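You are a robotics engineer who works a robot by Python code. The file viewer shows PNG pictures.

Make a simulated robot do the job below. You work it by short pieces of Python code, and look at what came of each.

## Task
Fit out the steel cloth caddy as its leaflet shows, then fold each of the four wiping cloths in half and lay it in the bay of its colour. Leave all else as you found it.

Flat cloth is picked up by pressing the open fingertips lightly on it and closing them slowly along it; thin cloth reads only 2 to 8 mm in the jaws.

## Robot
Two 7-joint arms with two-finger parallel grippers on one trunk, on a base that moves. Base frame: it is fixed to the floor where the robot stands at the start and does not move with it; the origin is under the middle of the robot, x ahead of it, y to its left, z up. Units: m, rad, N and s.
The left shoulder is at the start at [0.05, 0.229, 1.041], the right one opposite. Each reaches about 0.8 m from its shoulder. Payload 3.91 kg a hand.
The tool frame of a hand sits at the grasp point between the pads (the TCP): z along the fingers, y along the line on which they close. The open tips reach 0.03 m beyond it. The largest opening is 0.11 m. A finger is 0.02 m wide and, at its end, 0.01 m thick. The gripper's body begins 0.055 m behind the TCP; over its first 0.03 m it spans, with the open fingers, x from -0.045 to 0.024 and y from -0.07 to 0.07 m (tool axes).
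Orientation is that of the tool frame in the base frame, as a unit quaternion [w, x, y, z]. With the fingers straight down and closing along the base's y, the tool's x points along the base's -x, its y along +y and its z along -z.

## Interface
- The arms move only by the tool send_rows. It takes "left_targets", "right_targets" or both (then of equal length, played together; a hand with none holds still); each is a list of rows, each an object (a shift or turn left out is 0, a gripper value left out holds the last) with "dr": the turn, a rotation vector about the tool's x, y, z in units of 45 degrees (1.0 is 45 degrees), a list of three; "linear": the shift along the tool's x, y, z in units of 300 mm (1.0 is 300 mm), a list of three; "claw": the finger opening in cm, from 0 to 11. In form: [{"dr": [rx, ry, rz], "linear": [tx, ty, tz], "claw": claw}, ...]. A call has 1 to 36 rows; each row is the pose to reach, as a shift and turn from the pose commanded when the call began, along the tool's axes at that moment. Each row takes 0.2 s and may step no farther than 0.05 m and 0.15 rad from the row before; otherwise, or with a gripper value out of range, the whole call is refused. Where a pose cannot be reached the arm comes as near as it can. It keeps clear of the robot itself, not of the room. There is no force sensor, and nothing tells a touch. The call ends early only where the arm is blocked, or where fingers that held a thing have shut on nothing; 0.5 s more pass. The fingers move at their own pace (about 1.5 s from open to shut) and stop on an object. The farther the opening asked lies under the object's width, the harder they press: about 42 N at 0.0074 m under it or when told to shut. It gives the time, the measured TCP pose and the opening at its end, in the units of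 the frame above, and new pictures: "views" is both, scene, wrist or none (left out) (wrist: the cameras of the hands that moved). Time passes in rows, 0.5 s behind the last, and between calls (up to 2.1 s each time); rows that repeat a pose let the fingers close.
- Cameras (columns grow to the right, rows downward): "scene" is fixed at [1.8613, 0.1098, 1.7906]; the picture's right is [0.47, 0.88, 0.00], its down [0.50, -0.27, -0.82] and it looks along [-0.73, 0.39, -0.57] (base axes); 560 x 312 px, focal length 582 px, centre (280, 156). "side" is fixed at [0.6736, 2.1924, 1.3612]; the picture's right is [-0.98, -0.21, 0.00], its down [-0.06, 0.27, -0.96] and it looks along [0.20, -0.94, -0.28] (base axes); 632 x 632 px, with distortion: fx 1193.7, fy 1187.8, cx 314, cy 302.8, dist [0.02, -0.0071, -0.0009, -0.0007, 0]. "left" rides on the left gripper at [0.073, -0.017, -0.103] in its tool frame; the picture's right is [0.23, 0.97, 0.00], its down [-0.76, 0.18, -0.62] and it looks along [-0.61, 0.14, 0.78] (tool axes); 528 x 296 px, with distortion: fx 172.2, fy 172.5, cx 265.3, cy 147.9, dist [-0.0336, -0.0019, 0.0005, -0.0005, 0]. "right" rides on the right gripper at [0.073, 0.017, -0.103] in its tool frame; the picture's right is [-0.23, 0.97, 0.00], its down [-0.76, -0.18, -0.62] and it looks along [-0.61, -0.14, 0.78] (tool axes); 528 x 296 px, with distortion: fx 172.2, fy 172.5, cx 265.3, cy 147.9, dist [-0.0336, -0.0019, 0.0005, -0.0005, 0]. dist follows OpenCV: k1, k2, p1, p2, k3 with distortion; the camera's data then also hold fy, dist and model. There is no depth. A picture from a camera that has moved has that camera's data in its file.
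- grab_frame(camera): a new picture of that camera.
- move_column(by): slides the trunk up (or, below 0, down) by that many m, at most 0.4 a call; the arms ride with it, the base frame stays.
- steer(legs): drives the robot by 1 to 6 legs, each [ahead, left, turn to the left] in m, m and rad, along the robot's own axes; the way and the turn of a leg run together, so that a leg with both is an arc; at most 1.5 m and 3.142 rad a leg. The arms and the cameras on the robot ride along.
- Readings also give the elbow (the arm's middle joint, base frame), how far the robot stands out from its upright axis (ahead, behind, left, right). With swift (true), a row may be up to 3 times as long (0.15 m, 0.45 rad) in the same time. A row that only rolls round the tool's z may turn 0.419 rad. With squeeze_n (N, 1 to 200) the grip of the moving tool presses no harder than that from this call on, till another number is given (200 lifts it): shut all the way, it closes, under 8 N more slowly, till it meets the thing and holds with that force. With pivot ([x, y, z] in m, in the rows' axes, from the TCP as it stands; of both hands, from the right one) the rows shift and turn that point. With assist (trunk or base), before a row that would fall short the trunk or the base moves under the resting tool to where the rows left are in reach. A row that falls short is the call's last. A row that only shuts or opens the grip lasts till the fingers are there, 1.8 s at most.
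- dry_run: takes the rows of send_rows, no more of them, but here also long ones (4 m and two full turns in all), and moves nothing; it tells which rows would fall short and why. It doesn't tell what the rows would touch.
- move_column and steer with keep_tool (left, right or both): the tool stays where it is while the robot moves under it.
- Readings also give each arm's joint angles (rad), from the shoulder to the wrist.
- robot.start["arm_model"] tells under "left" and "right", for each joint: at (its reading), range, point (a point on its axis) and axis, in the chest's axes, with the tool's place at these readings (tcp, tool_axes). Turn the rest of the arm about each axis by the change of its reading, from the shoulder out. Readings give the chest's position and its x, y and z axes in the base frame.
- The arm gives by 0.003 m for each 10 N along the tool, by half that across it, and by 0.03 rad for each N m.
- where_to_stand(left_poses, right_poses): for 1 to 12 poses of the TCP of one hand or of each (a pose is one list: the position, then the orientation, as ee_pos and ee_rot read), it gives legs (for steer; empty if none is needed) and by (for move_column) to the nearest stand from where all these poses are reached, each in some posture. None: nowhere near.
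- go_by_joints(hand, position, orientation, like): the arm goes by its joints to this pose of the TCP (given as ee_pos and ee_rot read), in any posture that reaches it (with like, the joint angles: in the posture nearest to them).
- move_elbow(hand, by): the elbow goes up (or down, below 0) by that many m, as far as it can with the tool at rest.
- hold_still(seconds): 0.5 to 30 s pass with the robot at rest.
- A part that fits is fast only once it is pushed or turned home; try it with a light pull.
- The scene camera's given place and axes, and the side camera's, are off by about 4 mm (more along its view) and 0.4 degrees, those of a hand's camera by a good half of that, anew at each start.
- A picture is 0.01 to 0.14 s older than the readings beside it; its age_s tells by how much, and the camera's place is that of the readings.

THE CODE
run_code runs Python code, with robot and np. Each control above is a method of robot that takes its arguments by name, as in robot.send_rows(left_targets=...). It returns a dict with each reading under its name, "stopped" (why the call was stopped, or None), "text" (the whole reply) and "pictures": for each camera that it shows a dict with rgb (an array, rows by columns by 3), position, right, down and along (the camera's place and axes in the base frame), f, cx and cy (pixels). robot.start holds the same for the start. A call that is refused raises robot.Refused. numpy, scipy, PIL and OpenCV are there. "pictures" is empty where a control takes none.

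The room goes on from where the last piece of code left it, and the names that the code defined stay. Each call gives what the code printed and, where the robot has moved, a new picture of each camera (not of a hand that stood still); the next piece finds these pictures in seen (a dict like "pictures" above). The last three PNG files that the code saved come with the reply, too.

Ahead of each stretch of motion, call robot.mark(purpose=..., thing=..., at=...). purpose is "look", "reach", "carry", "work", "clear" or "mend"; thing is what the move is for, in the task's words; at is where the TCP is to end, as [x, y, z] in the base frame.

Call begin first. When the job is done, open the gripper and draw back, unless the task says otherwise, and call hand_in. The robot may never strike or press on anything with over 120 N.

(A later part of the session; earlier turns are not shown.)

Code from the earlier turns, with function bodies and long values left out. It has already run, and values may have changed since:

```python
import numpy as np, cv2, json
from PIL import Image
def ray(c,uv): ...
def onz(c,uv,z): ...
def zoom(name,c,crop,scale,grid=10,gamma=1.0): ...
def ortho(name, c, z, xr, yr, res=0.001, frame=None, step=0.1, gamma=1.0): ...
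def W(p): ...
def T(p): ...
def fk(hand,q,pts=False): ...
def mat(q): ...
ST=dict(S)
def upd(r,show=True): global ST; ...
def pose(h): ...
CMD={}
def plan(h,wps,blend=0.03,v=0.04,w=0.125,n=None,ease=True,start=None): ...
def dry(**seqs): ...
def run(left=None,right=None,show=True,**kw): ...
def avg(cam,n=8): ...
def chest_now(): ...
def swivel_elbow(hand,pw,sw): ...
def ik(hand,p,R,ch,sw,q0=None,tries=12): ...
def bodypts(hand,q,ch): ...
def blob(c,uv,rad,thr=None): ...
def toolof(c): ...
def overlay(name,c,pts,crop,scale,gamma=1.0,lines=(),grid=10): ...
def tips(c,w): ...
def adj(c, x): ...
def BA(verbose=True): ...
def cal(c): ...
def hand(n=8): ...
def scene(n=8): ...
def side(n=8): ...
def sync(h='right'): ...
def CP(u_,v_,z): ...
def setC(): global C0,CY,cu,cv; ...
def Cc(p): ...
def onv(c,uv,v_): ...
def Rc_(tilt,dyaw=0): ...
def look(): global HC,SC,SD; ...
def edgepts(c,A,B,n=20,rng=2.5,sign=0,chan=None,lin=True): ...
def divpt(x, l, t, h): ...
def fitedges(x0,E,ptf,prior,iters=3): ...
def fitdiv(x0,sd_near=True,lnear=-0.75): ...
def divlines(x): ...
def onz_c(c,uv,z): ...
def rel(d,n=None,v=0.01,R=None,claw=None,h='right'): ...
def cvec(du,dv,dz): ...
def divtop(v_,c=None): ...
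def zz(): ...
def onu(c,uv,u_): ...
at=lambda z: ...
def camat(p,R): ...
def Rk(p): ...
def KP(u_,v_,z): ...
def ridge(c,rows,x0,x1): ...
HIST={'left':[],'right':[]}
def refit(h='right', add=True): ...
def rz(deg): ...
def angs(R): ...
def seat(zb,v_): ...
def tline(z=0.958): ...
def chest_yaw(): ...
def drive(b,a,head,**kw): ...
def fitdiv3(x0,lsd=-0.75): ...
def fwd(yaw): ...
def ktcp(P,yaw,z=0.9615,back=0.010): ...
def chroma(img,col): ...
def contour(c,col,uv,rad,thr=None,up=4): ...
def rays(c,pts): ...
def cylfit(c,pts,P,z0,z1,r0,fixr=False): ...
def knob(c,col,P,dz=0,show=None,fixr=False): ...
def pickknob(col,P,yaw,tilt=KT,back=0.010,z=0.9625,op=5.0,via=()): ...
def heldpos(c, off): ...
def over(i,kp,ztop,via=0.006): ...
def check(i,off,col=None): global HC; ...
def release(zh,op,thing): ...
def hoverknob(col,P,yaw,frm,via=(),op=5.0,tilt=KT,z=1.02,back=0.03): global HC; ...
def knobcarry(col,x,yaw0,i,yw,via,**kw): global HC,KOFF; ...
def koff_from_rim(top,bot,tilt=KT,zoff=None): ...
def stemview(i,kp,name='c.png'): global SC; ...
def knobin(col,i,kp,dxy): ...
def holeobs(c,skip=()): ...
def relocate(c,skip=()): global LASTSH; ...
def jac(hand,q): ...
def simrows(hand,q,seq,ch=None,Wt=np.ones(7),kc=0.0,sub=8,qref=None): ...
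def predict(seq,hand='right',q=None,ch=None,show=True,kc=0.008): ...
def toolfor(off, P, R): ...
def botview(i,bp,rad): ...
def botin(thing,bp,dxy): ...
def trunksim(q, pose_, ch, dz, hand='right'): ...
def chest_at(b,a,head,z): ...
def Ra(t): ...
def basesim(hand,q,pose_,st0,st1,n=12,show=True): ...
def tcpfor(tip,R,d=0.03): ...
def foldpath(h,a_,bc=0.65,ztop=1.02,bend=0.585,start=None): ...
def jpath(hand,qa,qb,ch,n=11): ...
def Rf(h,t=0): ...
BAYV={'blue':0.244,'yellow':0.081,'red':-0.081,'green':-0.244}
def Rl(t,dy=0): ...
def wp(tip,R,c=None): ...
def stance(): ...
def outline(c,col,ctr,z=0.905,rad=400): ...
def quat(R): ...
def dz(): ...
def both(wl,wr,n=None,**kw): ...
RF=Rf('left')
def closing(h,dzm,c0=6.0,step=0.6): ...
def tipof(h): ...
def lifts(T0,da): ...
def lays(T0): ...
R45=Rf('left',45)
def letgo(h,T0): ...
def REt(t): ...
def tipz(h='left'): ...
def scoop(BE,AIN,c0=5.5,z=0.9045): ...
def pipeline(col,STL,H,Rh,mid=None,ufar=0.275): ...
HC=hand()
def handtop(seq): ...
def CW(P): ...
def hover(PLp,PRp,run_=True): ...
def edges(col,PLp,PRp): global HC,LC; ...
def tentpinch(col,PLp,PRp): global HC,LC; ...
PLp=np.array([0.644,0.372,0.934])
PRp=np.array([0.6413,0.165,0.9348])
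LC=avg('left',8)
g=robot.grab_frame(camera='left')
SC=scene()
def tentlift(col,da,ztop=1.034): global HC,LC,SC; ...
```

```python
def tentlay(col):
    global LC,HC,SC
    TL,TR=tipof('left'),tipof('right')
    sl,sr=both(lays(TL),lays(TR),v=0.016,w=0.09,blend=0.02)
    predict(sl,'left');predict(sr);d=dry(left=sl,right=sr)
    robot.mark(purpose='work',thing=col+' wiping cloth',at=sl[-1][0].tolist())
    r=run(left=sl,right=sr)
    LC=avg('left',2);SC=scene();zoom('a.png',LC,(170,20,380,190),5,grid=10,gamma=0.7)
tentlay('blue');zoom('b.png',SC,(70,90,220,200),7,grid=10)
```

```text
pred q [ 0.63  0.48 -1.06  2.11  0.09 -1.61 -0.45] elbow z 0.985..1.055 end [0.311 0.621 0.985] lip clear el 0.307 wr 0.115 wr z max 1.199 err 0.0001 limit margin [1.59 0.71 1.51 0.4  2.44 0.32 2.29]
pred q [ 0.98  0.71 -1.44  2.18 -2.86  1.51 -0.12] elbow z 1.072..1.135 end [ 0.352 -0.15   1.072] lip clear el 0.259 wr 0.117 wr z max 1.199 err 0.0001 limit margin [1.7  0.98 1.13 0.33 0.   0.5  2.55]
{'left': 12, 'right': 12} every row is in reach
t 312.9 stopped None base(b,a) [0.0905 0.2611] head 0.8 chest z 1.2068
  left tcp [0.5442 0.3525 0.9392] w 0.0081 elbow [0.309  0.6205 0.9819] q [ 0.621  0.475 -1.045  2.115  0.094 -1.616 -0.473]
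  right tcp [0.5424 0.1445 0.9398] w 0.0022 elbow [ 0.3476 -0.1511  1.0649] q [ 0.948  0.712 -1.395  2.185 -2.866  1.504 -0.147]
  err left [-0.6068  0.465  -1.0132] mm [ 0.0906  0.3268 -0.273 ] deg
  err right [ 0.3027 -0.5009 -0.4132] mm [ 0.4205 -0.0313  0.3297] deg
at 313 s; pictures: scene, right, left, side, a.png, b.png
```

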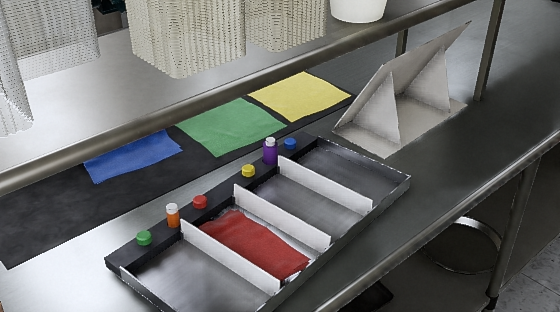

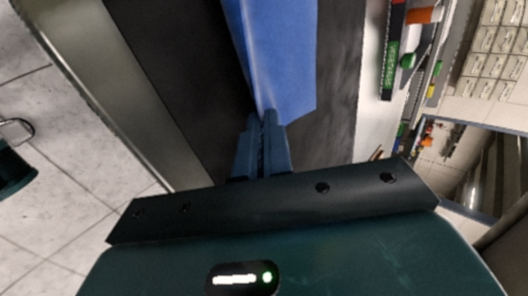

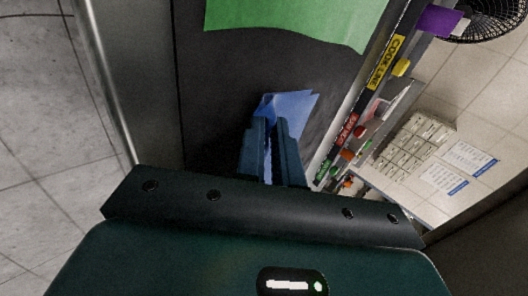

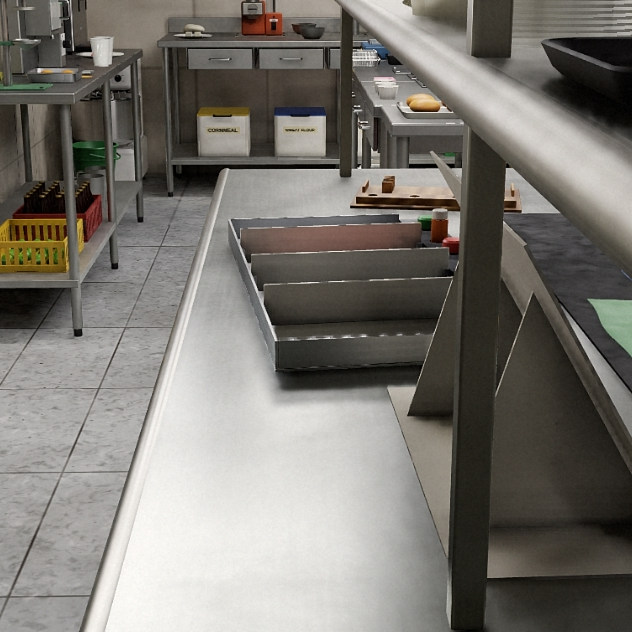

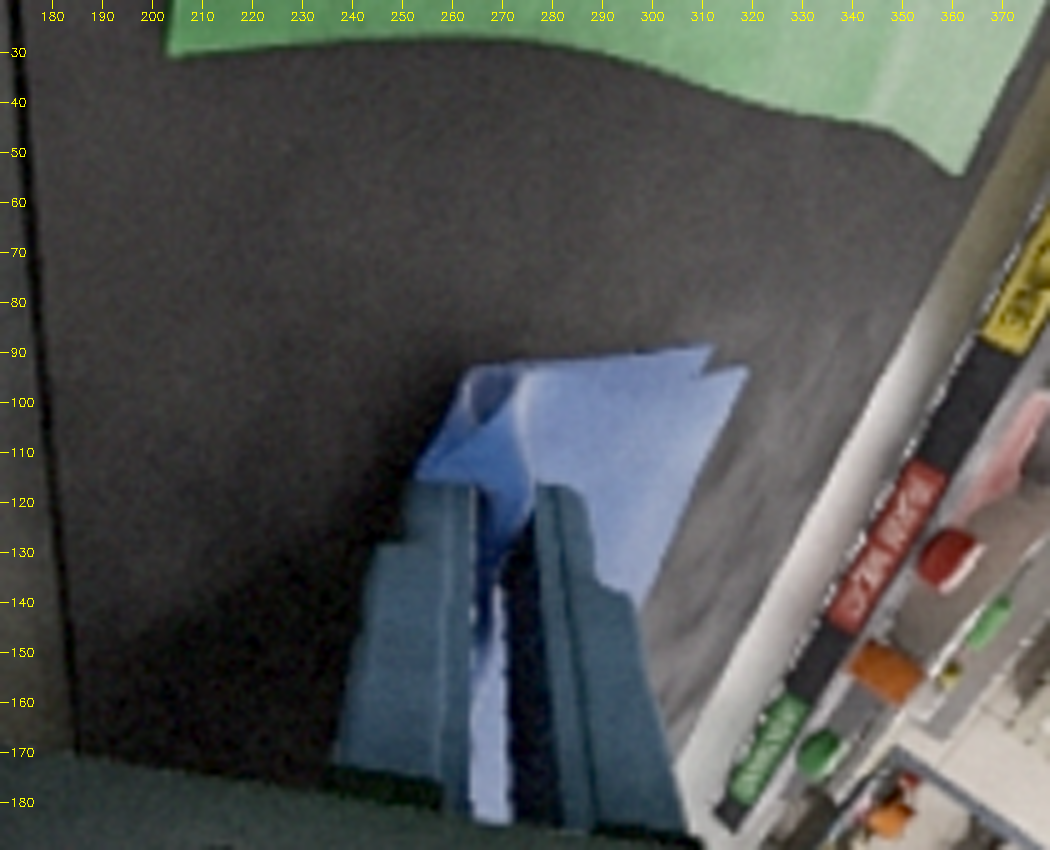

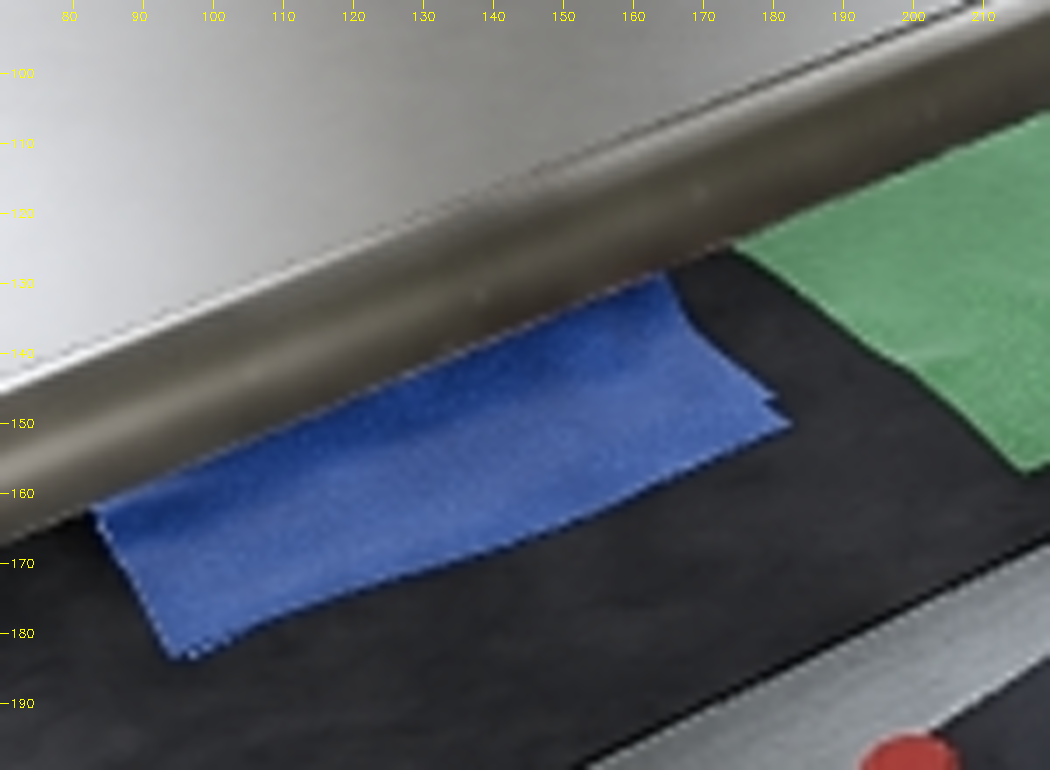

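```python
def tentrelease(col):
    global LC,SC
    TL,TR=tipof('left'),tipof('right')
    al,ar=letgo('left',TL),letgo('right',TR)
    bl=plan('left',[wp(TL+[-0.03,0,0.018],R45,2.8),wp(TL+[-0.02,0.005,0.055],Rl(25,-25),4),wp((0.605,TL[1]-0.002,0.955),REt(2),5.5)],start=al[-1],v=0.03,w=0.14,blend=0.02)
    br=plan('right',[wp(TR+[-0.03,0,0.018],R45,2.8),wp(TR+[-0.02,-0.02,0.06],Rf('left',25),4),wp((0.57,TR[1]-0.04,0.985),Rf('left',10),6)],start=ar[-1],v=0.025,blend=0.02)
    sl,sr=al+bl,ar+br;predict(sl,'left');predict(sr)
    robot.mark(purpose='clear',thing=col+' wiping cloth',at=sl[-1][0].tolist())
    r=run(left=sl,right=sr);refit('left');refit('right')
    LC=avg('left');SC=scene()
    ortho('a.png',LC,0.908,(0.48,0.75),(TL[1]-0.28,TL[1]+0.12),0.0004,frame=W,step=0.05,gamma=0.8)
    ortho('b.png',SC,0.908,(0.48,0.75),(TL[1]-0.28,TL[1]+0.12),0.0004,frame=W,step=0.05,gamma=0.8)
tentrelease('blue')
```

```text
pred q [ 1.17  0.33 -1.06  1.42  1.15 -1.83 -2.21] elbow z 0.983..1.099 end [0.415 0.578 1.099] lip clear el 0.266 wr 0.075 wr z max 1.178 err 0.0000 limit margin [1.58 0.73 1.5  0.28 1.72 0.18 0.79]
pred q [ 1.2   0.68 -1.12  1.86 -1.95  1.76 -0.51] elbow z 1.068..1.124 end [ 0.382 -0.144  1.124] lip clear el 0.282 wr 0.119 wr z max 1.202 err 0.0000 limit margin [1.76 1.08 1.18 0.22 0.01 0.24 2.49]
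t 316.7 stopped None base(b,a) [0.0905 0.2611] head 0.8 chest z 1.2074
  left tcp [0.6051 0.3507 0.9837] w 0.0532 elbow [0.4169 0.5816 1.107 ] q [ 1.196  0.34  -1.11   1.421  1.182 -1.796 -2.204]
  right tcp [0.5653 0.1045 1.0138] w 0.0602 elbow [ 0.3817 -0.1457  1.1249] q [ 1.204  0.686 -1.127  1.862 -1.946  1.751 -0.513]
  err left [ 0.1084 -0.3458 -1.2817] mm [ 0.051   0.1083 -0.2037] deg
  err right [ 0.5014 -0.5436 -0.7442] mm [ 0.4574 -0.014   0.1027] deg
at 317 s; pictures: scene, right, left, side, a.png, b.png
```

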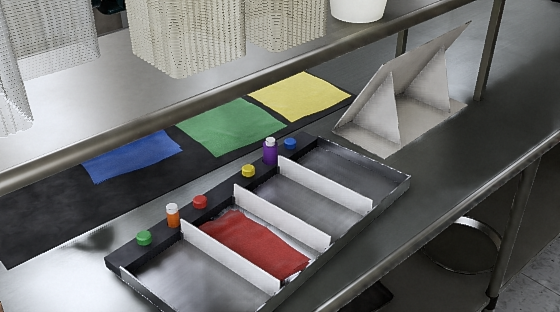

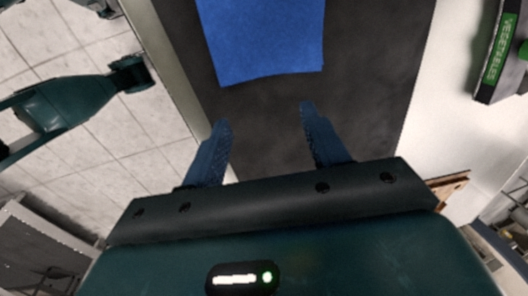

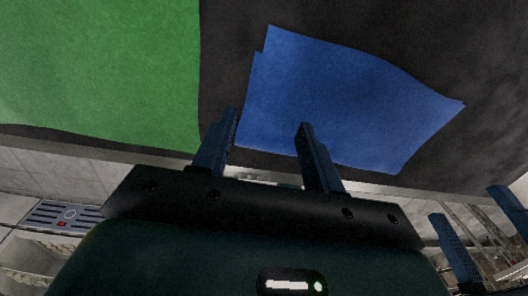

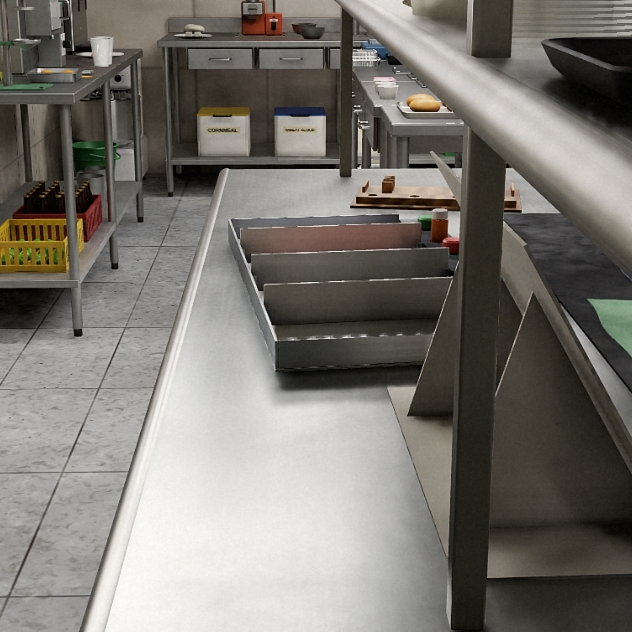

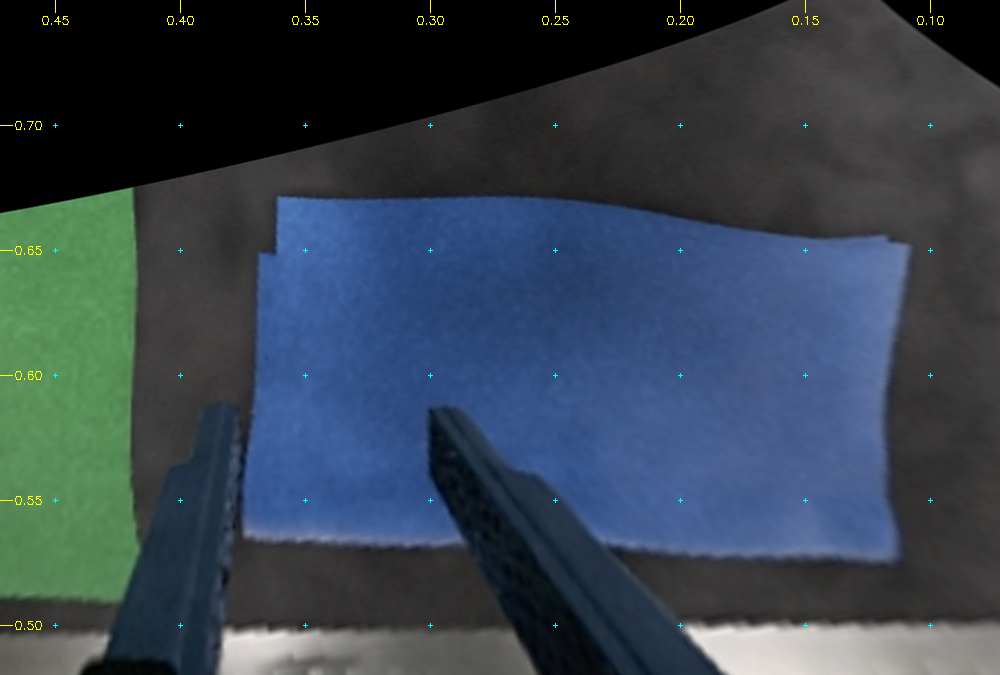

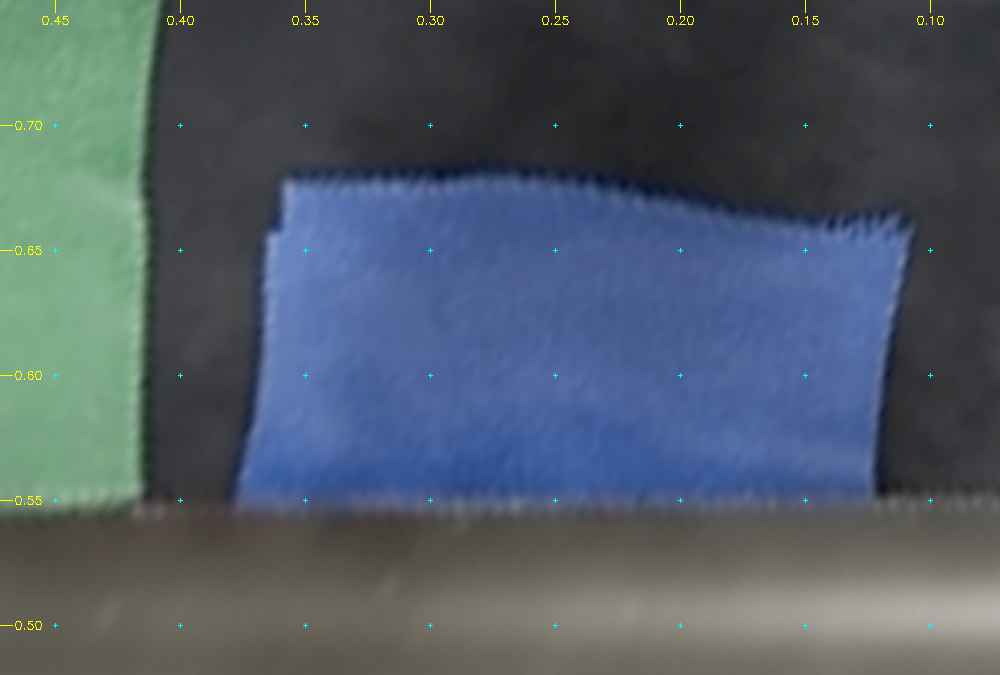

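```python
def endpinch(col,BE,aedge,bite=0.046,z=0.9043):
    global LC,SC
    c0=round((bite+0.007)*100,1);AIN=aedge-bite
    tip=np.array([BE,AIN+c0/200,z])
    s=plan('left',[wp(tip+[0,0,0.018],REt(2),c0),wp(tip,REt(2),c0)],v=0.016,blend=0.012);s=[(p,R,c0) for p,R,c in s]
    robot.mark(purpose='reach',thing=col+' wiping cloth',at=s[-1][0].tolist())
    r=run(left=s,show=False);d=dz()['left'];print('touch',d,tipz())
    if d<0.6: print('no touch');return
    s=scoop(BE,AIN,c0,z=z+(d-1.7)/1000)
    robot.mark(purpose='work',thing=col+' wiping cloth',at=s[-1][0].tolist())
    r=run(left=s);print(dz(),tipz())
    LC=avg('left',4);SC=scene()
    zoom('a.png',LC,(180,20,400,190),5,grid=10,gamma=0.7)
endpinch('blue',0.599,0.369);zoom('b.png',SC,(70,90,220,200),7,grid=10)
```

```text
touch 1.4 [0.5991 0.3497 0.9057]
t 319.8 stopped None base(b,a) [0.0905 0.2611] head 0.8 chest z 1.2074
  left tcp [0.5988 0.3281 0.9359] w 0.0039 elbow [0.4088 0.5732 1.081 ] q [ 1.107  0.314 -1.136  1.408  1.126 -1.679 -2.192]
  right tcp [0.5652 0.1045 1.0139] w 0.0602 elbow [ 0.3817 -0.1457  1.1249] q [ 1.203  0.686 -1.127  1.862 -1.946  1.751 -0.513]
  err left [-0.1506  0.5212  1.2142] mm [ 0.2108 -0.4783  0.0601] deg
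{'left': np.float64(1.2), 'right': np.float64(-0.1)} [0.5991 0.3256 0.906 ]
at 320 s; pictures: scene, left, side, a.png, b.png
```

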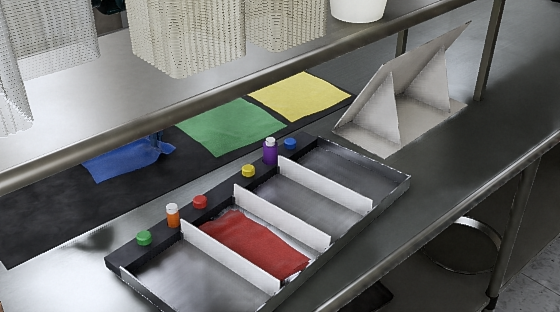

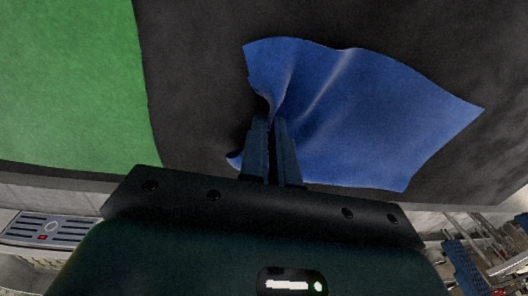

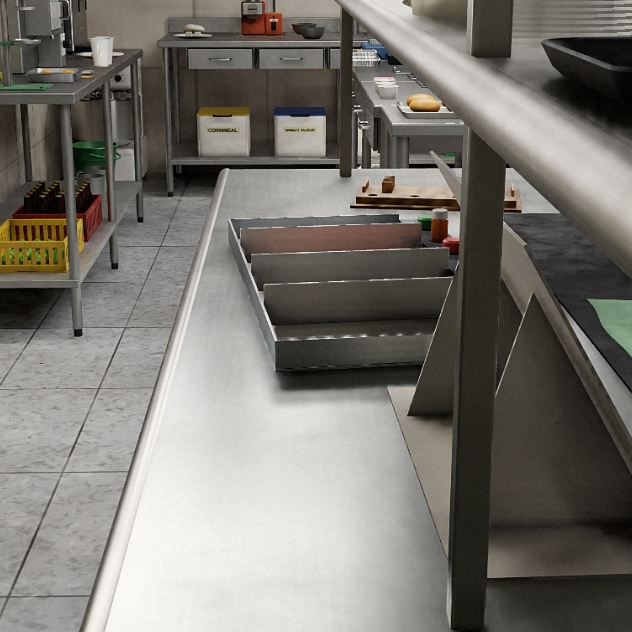

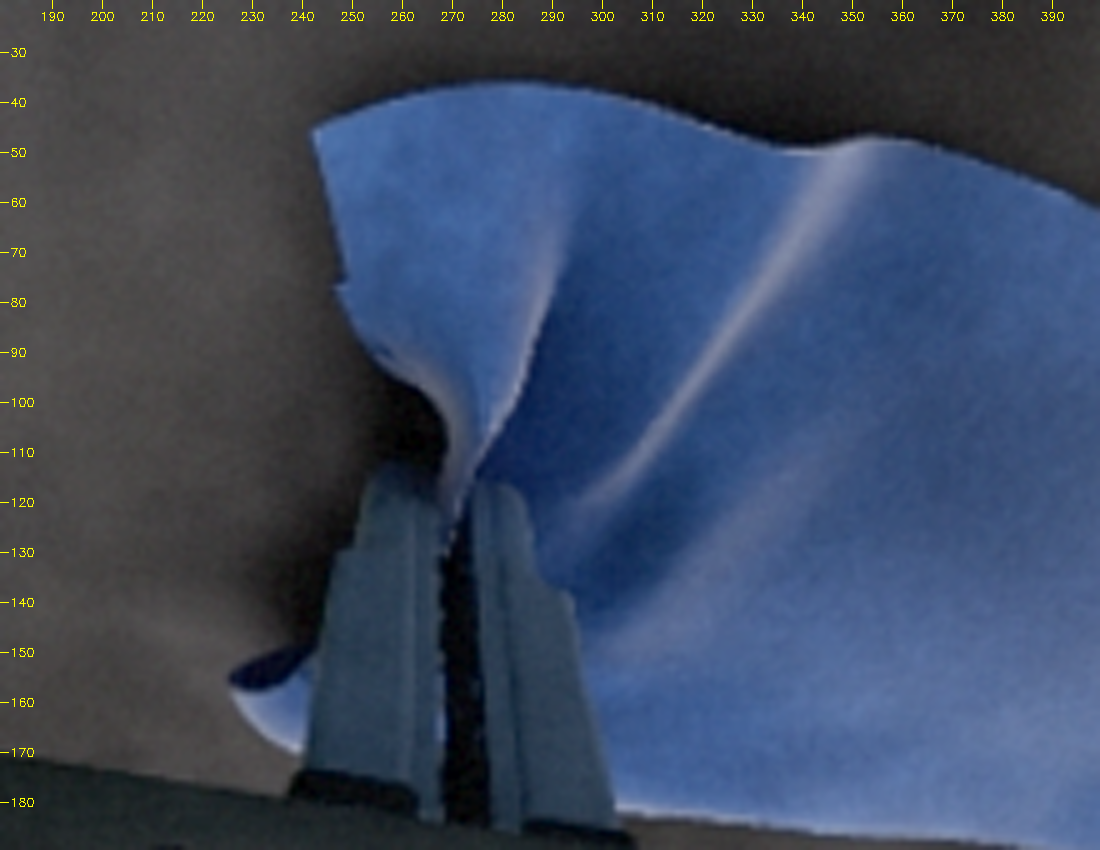

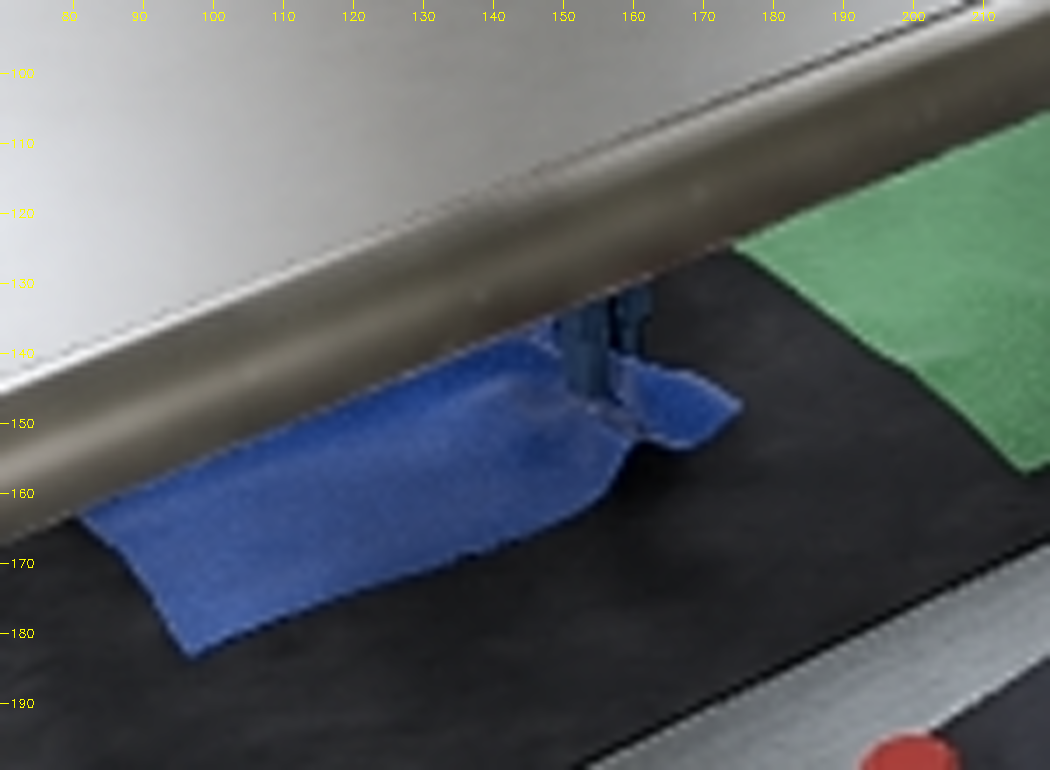

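```python
o,vv=ray(SC,(382,66));print('easel top corner',[T(o+vv*(z-o[2])/vv[2]).round(3) for z in(1.05,1.1,1.15,1.2)], T(onz(SC,(333,128),0.9)).round(3),T(onz(SC,(384,157),0.9)).round(3))
def liftpath(H,Rh):
    T0=tipof('left')
    return plan('left',[wp(T0+[0,-0.02,0.07],Rl(20,-92),0),wp(T0+[0.02,-0.06,0.19],Rl(55,-70),0),wp(H,Rh,0)],v=0.03,blend=0.03)
def overpath(v,start=None,ufar=0.262,dv=0.01,u0=-0.10):
    return plan('left',[wp(CP(u0,v-0.005,1.17),Rl(92,-14),0),wp(CP(-0.01,v+0.006,1.19),Rl(95,-3),0),wp(CP(0.06,v+dv,1.185),Rl(94),0),wp(CP(0.17,v+dv,1.155),Rl(88),0),wp(CP(ufar,v+dv,1.145),Rl(85),0)],v=0.025,blend=0.03,start=start)
def downpath(v,start=None,ufar=0.262,dv=0.01):
    return plan('left',[wp(CP(ufar-0.003,v+dv,1.112),Rl(82),0),wp(CP(ufar-0.026,v+dv,1.072),Rl(74),0),wp(CP(0.172,v+dv*0.7,1.012),Rl(55),0),wp(CP(0.112,v+dv*0.3,0.968),Rl(32),0),wp(CP(0.082,v,0.948),Rl(17),0)],v=0.018,w=0.1,blend=0.015,start=start)
def simall(col,STL,H,Rh,u0=-0.10):
    v=BAYV[col];s1=liftpath(H,Rh);Q=predict(s1,'left')
    q2=basesim('left',Q[-1],s1[-1],stance(),STL);ch2=chest_at(*STL)
    s2=overpath(v,s1[-1],u0=u0);Q=predict(s2,'left',q=q2,ch=ch2)
    s3=downpath(v,s2[-1]);Q=predict(s3,'left',q=Q[-1],ch=ch2)
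    s4=plan('left',[wp(CP(0.075,v,0.909),Rl(3),0)],start=s3[-1]);Q=predict(s4,'left',q=Q[-1],ch=ch2);print('shelf',handtop(s1),handtop(s2),handtop(s3))
    return s1
for STL in((0.16,0.55,-48,1.207),(0.15,0.55,-45,1.207),(0.17,0.53,-45,1.207)):
    s1=simall('blue',STL,(0.77,0.33,1.15),Rl(84,-40));print()
```

```text
easel top corner [array([0.88 , 0.932, 1.05 ]), array([0.945, 0.847, 1.1  ]), array([1.009, 0.762, 1.15 ]), array([1.074, 0.678, 1.2  ])] [0.861 0.758 0.9  ] [1.056 0.754 0.9  ]
pred q [ 0.83  0.33 -0.53  1.61  0.66 -0.69 -1.51] elbow z 1.020..1.083 end [0.366 0.585 1.02 ] lip clear el 0.282 wr 0.079 wr z max 1.219 err 0.0001 limit margin [1.78 0.73 1.47 0.7  1.59 0.33 0.82]
basesim q [ 0.42  0.44 -0.18  2.2  -0.2  -1.23 -1.  ] elbow z 0.957..1.009 bmax 0.55 [0.548 0.653 0.957] err 0.0000 marg [1.37 0.75 2.08 0.32 2.31 0.78 1.58] j2max 0.44
pred q [ 0.91  0.76  0.01  0.87 -0.44 -0.62 -0.74] elbow z 0.948..1.085 end [0.649 0.669 1.085] lip clear el 0.129 wr 0.043 wr z max 1.172 err 0.0000 limit margin [0.97 0.85 2.31 0.03 2.35 0.7  2.02]
pred q [ 0.8   0.72  0.08  1.04  0.3  -1.71 -1.08] elbow z 1.039..1.083 end [0.637 0.67  1.06 ] lip clear el 0.132 wr 0.151 wr z max 1.159 err 0.0000 limit margin [1.6  1.12 2.47 0.83 2.43 0.3  1.92]
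pred q [ 1.04  0.7   0.01  0.57  0.31 -1.67 -1.19] elbow z 1.065..1.104 end [0.656 0.641 1.104] lip clear el 0.109 wr 0.178 wr z max 1.154 err 0.0000 limit margin [1.79 1.1  2.49 0.54 2.55 0.3  1.81]
shelf 0.027 0.015 0.041

pred q [ 0.83  0.33 -0.53  1.61  0.66 -0.69 -1.51] elbow z 1.020..1.083 end [0.366 0.585 1.02 ] lip clear el 0.282 wr 0.079 wr z max 1.219 err 0.0001 limit margin [1.78 0.73 1.47 0.7  1.59 0.33 0.82]
basesim q [ 0.47  0.4  -0.23  2.12 -0.19 -1.19 -1.01] elbow z 0.961..1.010 bmax 0.53 [0.535 0.654 0.961] err 0.0000 marg [1.43 0.75 2.08 0.39 2.3  0.82 1.57] j2max 0.40
pred q [ 1.06  0.68 -0.06  0.69 -0.54 -0.54 -0.68] elbow z 0.949..1.107 end [0.641 0.658 1.107] lip clear el 0.110 wr 0.043 wr z max 1.172 err 0.0000 limit margin [1.06 0.82 2.35 0.1  2.32 0.73 2.  ]
pred q [ 0.93  0.64  0.04  0.89  0.22 -1.65 -1.12] elbow z 1.048..1.105 end [0.628 0.659 1.075] lip clear el 0.113 wr 0.151 wr z max 1.159 err 0.0000 limit margin [1.73 1.04 2.5  0.65 2.33 0.36 1.88]
pred q [ 1.33  0.61 -0.04  0.15  0.17 -1.47 -1.25] elbow z 1.083..1.165 end [0.651 0.625 1.165] lip clear el 0.053 wr 0.178 wr z max 1.154 err 0.0028 limit margin [1.64 1.02 2.52 0.11 2.64 0.36 1.75]
shelf 0.027 0.015 0.041

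pred q [ 0.83  0.33 -0.53  1.61  0.66 -0.69 -1.51] elbow z 1.020..1.083 end [0.366 0.585 1.02 ] lip clear el 0.282 wr 0.079 wr z max 1.219 err 0.0001 limit margin [1.78 0.73 1.47 0.7  1.59 0.33 0.82]
basesim q [ 0.41  0.43 -0.22  2.23 -0.19 -1.24 -1.  ] elbow z 0.955..1.009 bmax 0.55 [0.549 0.651 0.955] err 0.0000 marg [1.37 0.75 2.08 0.28 2.3  0.77 1.57] j2max 0.43
pred q [ 0.9   0.74 -0.01  0.91 -0.4  -0.63 -0.76] elbow z 0.948..1.081 end [0.651 0.669 1.081] lip clear el 0.133 wr 0.043 wr z max 1.172 err 0.0000 limit margin [0.96 0.84 2.34 0.   2.37 0.7  2.01]
pred q [ 0.8   0.71  0.04  1.08  0.32 -1.72 -1.07] elbow z 1.036..1.078 end [0.639 0.671 1.057] lip clear el 0.136 wr 0.151 wr z max 1.159 err 0.0000 limit margin [1.6  1.11 2.51 0.88 2.47 0.29 1.93]
pred q [ 1.01  0.68 -0.02  0.64  0.34 -1.7  -1.18] elbow z 1.061..1.096 end [0.657 0.643 1.096] lip clear el 0.117 wr 0.178 wr z max 1.154 err 0.0000 limit margin [1.78 1.08 2.53 0.61 2.52 0.29 1.82]
shelf 0.027 0.015 0.041
at 320 s; pictures: none, as the robot has not moved
```

```python
STL=(0.165,0.555,-48,1.207);v=BAYV['blue']
s1=liftpath((0.78,0.33,1.15),Rl(84,-40))
robot.mark(purpose='carry',thing='blue wiping cloth',at=W(tcpfor(CP(0.066,v,0.909),Rl(5))).tolist())
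r=run(left=s1);refit('left')
def elbowsim(hand,q,dz_):
    q=np.array(q,float);z0=bodypts(hand,q,chest_now())['el'][2]
    for i in range(400):
        p,R,J,o=jac(hand,q);n=np.linalg.svd(J)[2][-1];z=o[3][0][2];z2=fk(hand,q+1e-3*n,True)[2][3][0][2]
        q=q+0.005*n*np.sign(z2-z)*np.sign(dz_)
        if abs(bodypts(hand,q,chest_now())['el'][2]-z0)>=abs(dz_): break
    return q
for e_ in(0.04,0.06,0.08):
    q1=elbowsim('left',ST['left_joint angles'],e_);print(e_,q1.round(2))
    q2=basesim('left',q1,s1[-1],stance(),STL);ch2=chest_at(*STL)
    s2=overpath(v,s1[-1]);Q=predict(s2,'left',q=q2,ch=ch2);s3=downpath(v,s2[-1]);Q=predict(s3,'left',q=Q[-1],ch=ch2)
LC=avg('left',2);SC=scene();zoom('a.png',LC,(0,0,330,190),3,grid=20,gamma=0.7);zoom('b.png',SC,(110,90,260,220),6,grid=10)
```

```text
t 323.5 stopped None base(b,a) [0.0905 0.2611] head 0.8 chest z 1.2074
  left tcp [0.7539 0.345  1.1531] w 0.0034 elbow [0.37   0.5795 1.022 ] q [ 0.843  0.307 -0.518  1.566  0.679 -0.681 -1.548]
  right tcp [0.5653 0.1045 1.0138] w 0.0602 elbow [ 0.3817 -0.1457  1.1249] q [ 1.203  0.686 -1.127  1.862 -1.946  1.751 -0.513]
  err left [-0.9281 -0.9836 -0.0359] mm [-0.0336  0.0023 -0.1689] deg
0.04 [ 0.98  0.47 -0.79  1.57  0.65 -0.55 -1.25]
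basesim q [ 0.52  0.68 -0.38  2.17 -0.16 -1.27 -0.72] elbow z 1.004..1.050 bmax 0.60 [0.602 0.696 1.004] err 0.0000 marg [1.48 0.91 1.84 0.34 2.33 0.74 1.84] j2max 0.68
pred q [ 0.91  0.87 -0.23  0.91 -0.34 -0.69 -0.57] elbow z 1.004..1.097 end [0.658 0.699 1.097] lip clear el 0.116 wr 0.043 wr z max 1.172 err 0.0000 limit margin [0.9  1.1  2.2  0.02 2.44 0.54 2.3 ]
pred q [ 0.79  0.84 -0.14  1.07  0.53 -1.67 -0.94] elbow z 1.063..1.094 end [0.648 0.704 1.075] lip clear el 0.119 wr 0.151 wr z max 1.159 err 0.0000 limit margin [1.59 1.24 2.34 0.87 2.33 0.34 2.06]
0.06 [ 1.05  0.53 -0.91  1.57  0.61 -0.49 -1.11]
basesim q [ 0.59  0.8  -0.5   2.17 -0.13 -1.28 -0.58] elbow z 1.031..1.070 bmax 0.62 [0.621 0.711 1.031] err 0.0000 marg [1.55 0.97 1.72 0.34 2.36 0.72 1.97] j2max 0.80
pred q [ 0.93  0.92 -0.36  0.91 -0.29 -0.71 -0.49] elbow z 1.032..1.106 end [0.66  0.709 1.106] lip clear el 0.106 wr 0.043 wr z max 1.172 err 0.0000 limit margin [0.84 1.22 2.08 0.02 2.53 0.44 2.43]
pred q [ 0.81  0.91 -0.27  1.07  0.64 -1.63 -0.88] elbow z 1.080..1.104 end [0.651 0.717 1.086] lip clear el 0.109 wr 0.151 wr z max 1.159 err 0.0000 limit margin [1.62 1.31 2.21 0.87 2.22 0.38 2.12]
0.08 [ 1.13  0.58 -1.04  1.57  0.55 -0.45 -0.96]
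basesim q [ 0.69  0.9  -0.64  2.17 -0.11 -1.3  -0.46] elbow z 1.058..1.090 bmax 0.64 [0.637 0.723 1.06 ] err 0.0000 marg [1.64 1.02 1.6  0.34 2.41 0.71 2.11] j2max 0.90
pred q [ 0.97  0.96 -0.49  0.91 -0.25 -0.72 -0.41] elbow z 1.062..1.201 end [0.662 0.717 1.116] lip clear el 0.046 wr 0.043 wr z max 1.172 err 0.0000 limit margin [1.15 1.   1.94 0.03 2.62 0.35 2.56]
pred q [ 0.84  0.96 -0.39  1.07  0.74 -1.59 -0.84] elbow z 1.095..1.114 end [0.654 0.726 1.098] lip clear el 0.099 wr 0.151 wr z max 1.159 err 0.0000 limit margin [1.67 1.36 2.08 0.87 2.12 0.41 2.16]
at 325 s; pictures: scene, left, side, a.png, b.png
```

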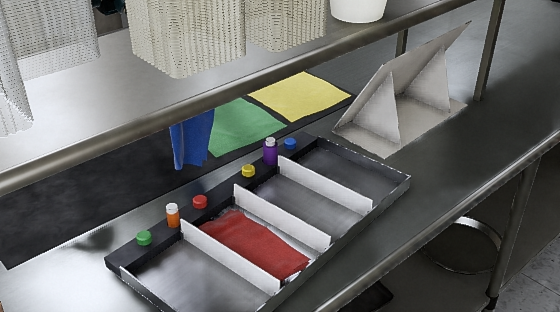

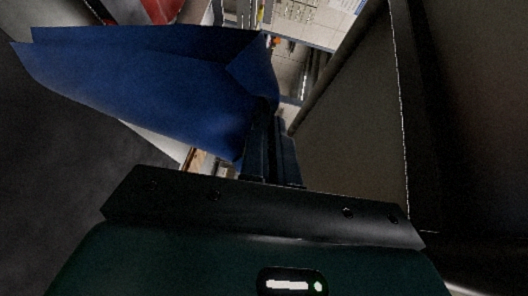

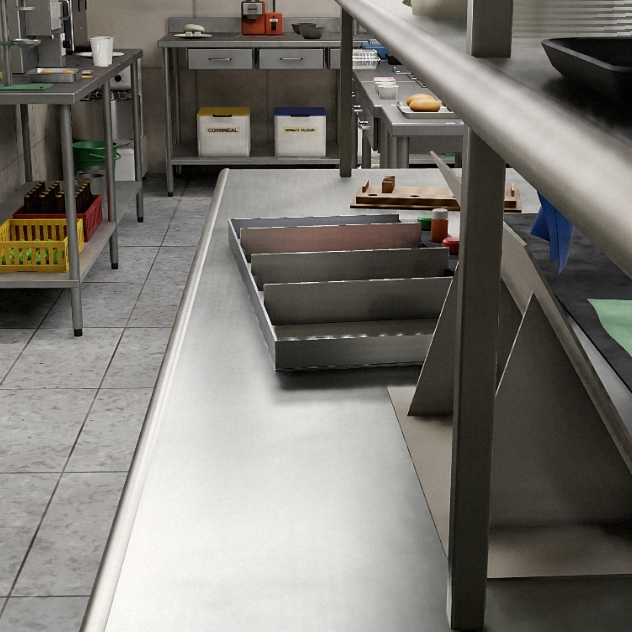

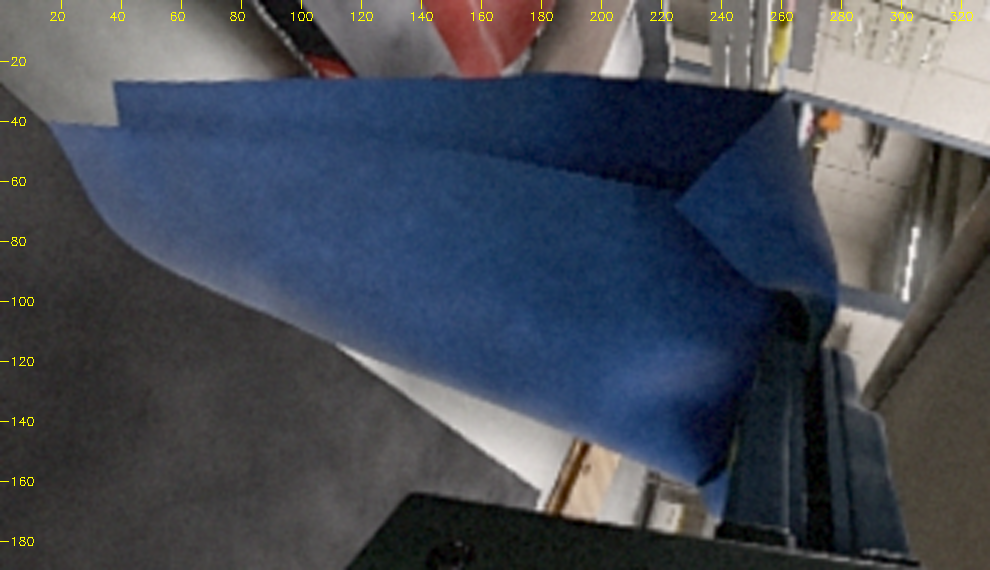

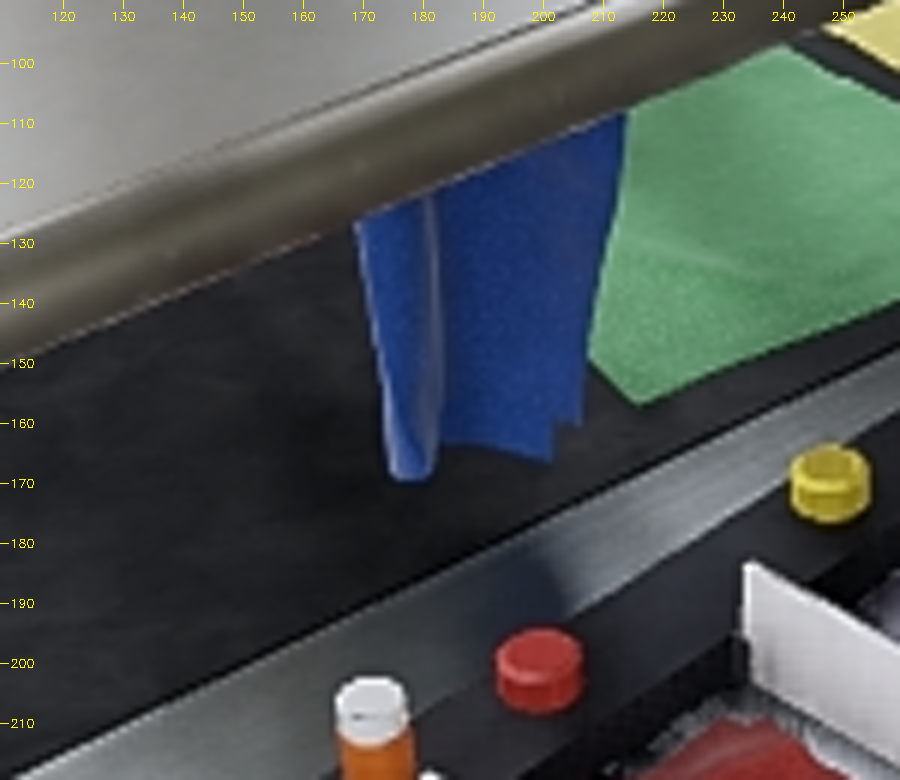

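```python
STL=(0.162,0.572,-49,1.207)
r=robot.move_elbow(hand='left',by=0.055);upd(r);CMD.pop('left',None);HIST['left']=[]
hold=pose('left');q2=basesim('left',np.array(ST['left_joint angles']),hold,stance(),STL);ch2=chest_at(*STL)
s2=overpath(v,hold+(0,));Q=predict(s2,'left',q=q2,ch=ch2);s3=downpath(v,s2[-1]);Q=predict(s3,'left',q=Q[-1],ch=ch2)
s4=plan('left',[wp(CP(0.078,v,0.909),Rl(3),0)],start=s3[-1]);Q=predict(s4,'left',q=Q[-1],ch=ch2)
```

```text
t 325.6 stopped None base(b,a) [0.0905 0.2611] head 0.8 chest z 1.2079
  left tcp [0.754  0.3455 1.1533] w 0.0034 elbow [0.3794 0.6317 1.0731] q [ 1.018  0.504 -0.852  1.566  0.627 -0.522 -1.175]
  right tcp [0.5655 0.1043 1.0149] w 0.0602 elbow [ 0.3816 -0.1458  1.126 ] q [ 1.204  0.686 -1.127  1.862 -1.946  1.751 -0.513]
basesim q [ 0.58  0.71 -0.46  2.13 -0.17 -1.28 -0.65] elbow z 1.016..1.060 bmax 0.61 [0.612 0.702 1.016] err 0.0000 marg [1.54 0.94 1.78 0.38 2.36 0.72 1.91] j2max 0.71
pred q [ 0.94  0.88 -0.3   0.88 -0.35 -0.7  -0.51] elbow z 1.016..1.103 end [0.66  0.706 1.103] lip clear el 0.109 wr 0.043 wr z max 1.173 err 0.0000 limit margin [0.95 1.13 2.12 0.05 2.46 0.46 2.36]
pred q [ 0.82  0.85 -0.19  1.04  0.55 -1.65 -0.91] elbow z 1.069..1.101 end [0.65  0.711 1.08 ] lip clear el 0.112 wr 0.151 wr z max 1.159 err 0.0000 limit margin [1.63 1.25 2.27 0.84 2.31 0.35 2.09]
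pred q [ 1.08  0.76 -0.26  0.54  0.55 -1.62 -1.1 ] elbow z 1.083..1.115 end [0.664 0.663 1.115] lip clear el 0.096 wr 0.178 wr z max 1.154 err 0.0000 limit margin [1.81 1.16 2.31 0.51 2.3  0.35 1.9 ]
at 326 s; pictures: scene, side
```

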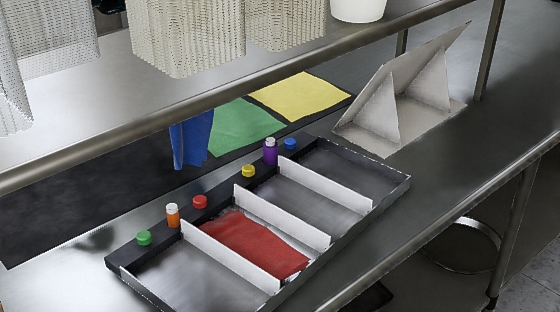

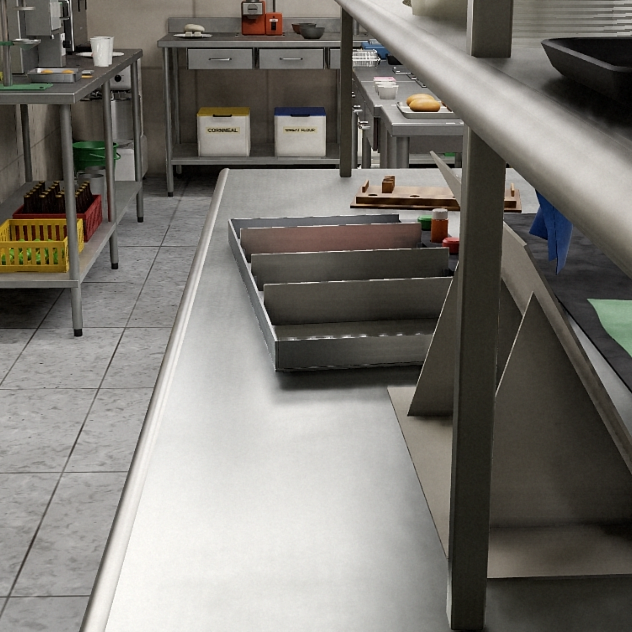

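```python
r=drive(*STL[:3],keep_tool='left');print(r.get('cut short'))
s2=overpath(v);Q=predict(s2,'left');print(handtop(s2));dry(left=s2)
LC=avg('left',4);SC=scene();SD=side();zoom('a.png',LC,(0,0,330,190),3,grid=20,gamma=0.7);zoom('b.png',SC,(150,100,240,190),10,grid=10);zoom('c.png',SD,(510,180,600,290),8,grid=10)
```

```text
t 333.3 stopped None base(b,a) [0.1615 0.5714] head -48.1 chest z 1.2067
  left tcp [0.7571 0.3557 1.1535] w 0.0034 elbow [0.6081 0.708  1.0099] q [ 0.562  0.695 -0.426  2.138 -0.169 -1.278 -0.689]
  right tcp [0.3556 0.1111 1.0144] w 0.0602 elbow [0.046  0.0857 1.125 ] q [ 1.206  0.686 -1.126  1.862 -1.943  1.754 -0.513]
None
pred q [ 0.95  0.85 -0.28  0.87 -0.37 -0.7  -0.53] elbow z 1.010..1.101 end [0.659 0.705 1.101] lip clear el 0.112 wr 0.043 wr z max 1.172 err 0.0001 limit margin [1.01 1.12 2.15 0.06 2.43 0.48 2.33]
0.014
{'left': 24} every row is in reach
at 334 s; pictures: scene, right, left, side, a.png, b.png, c.png
```

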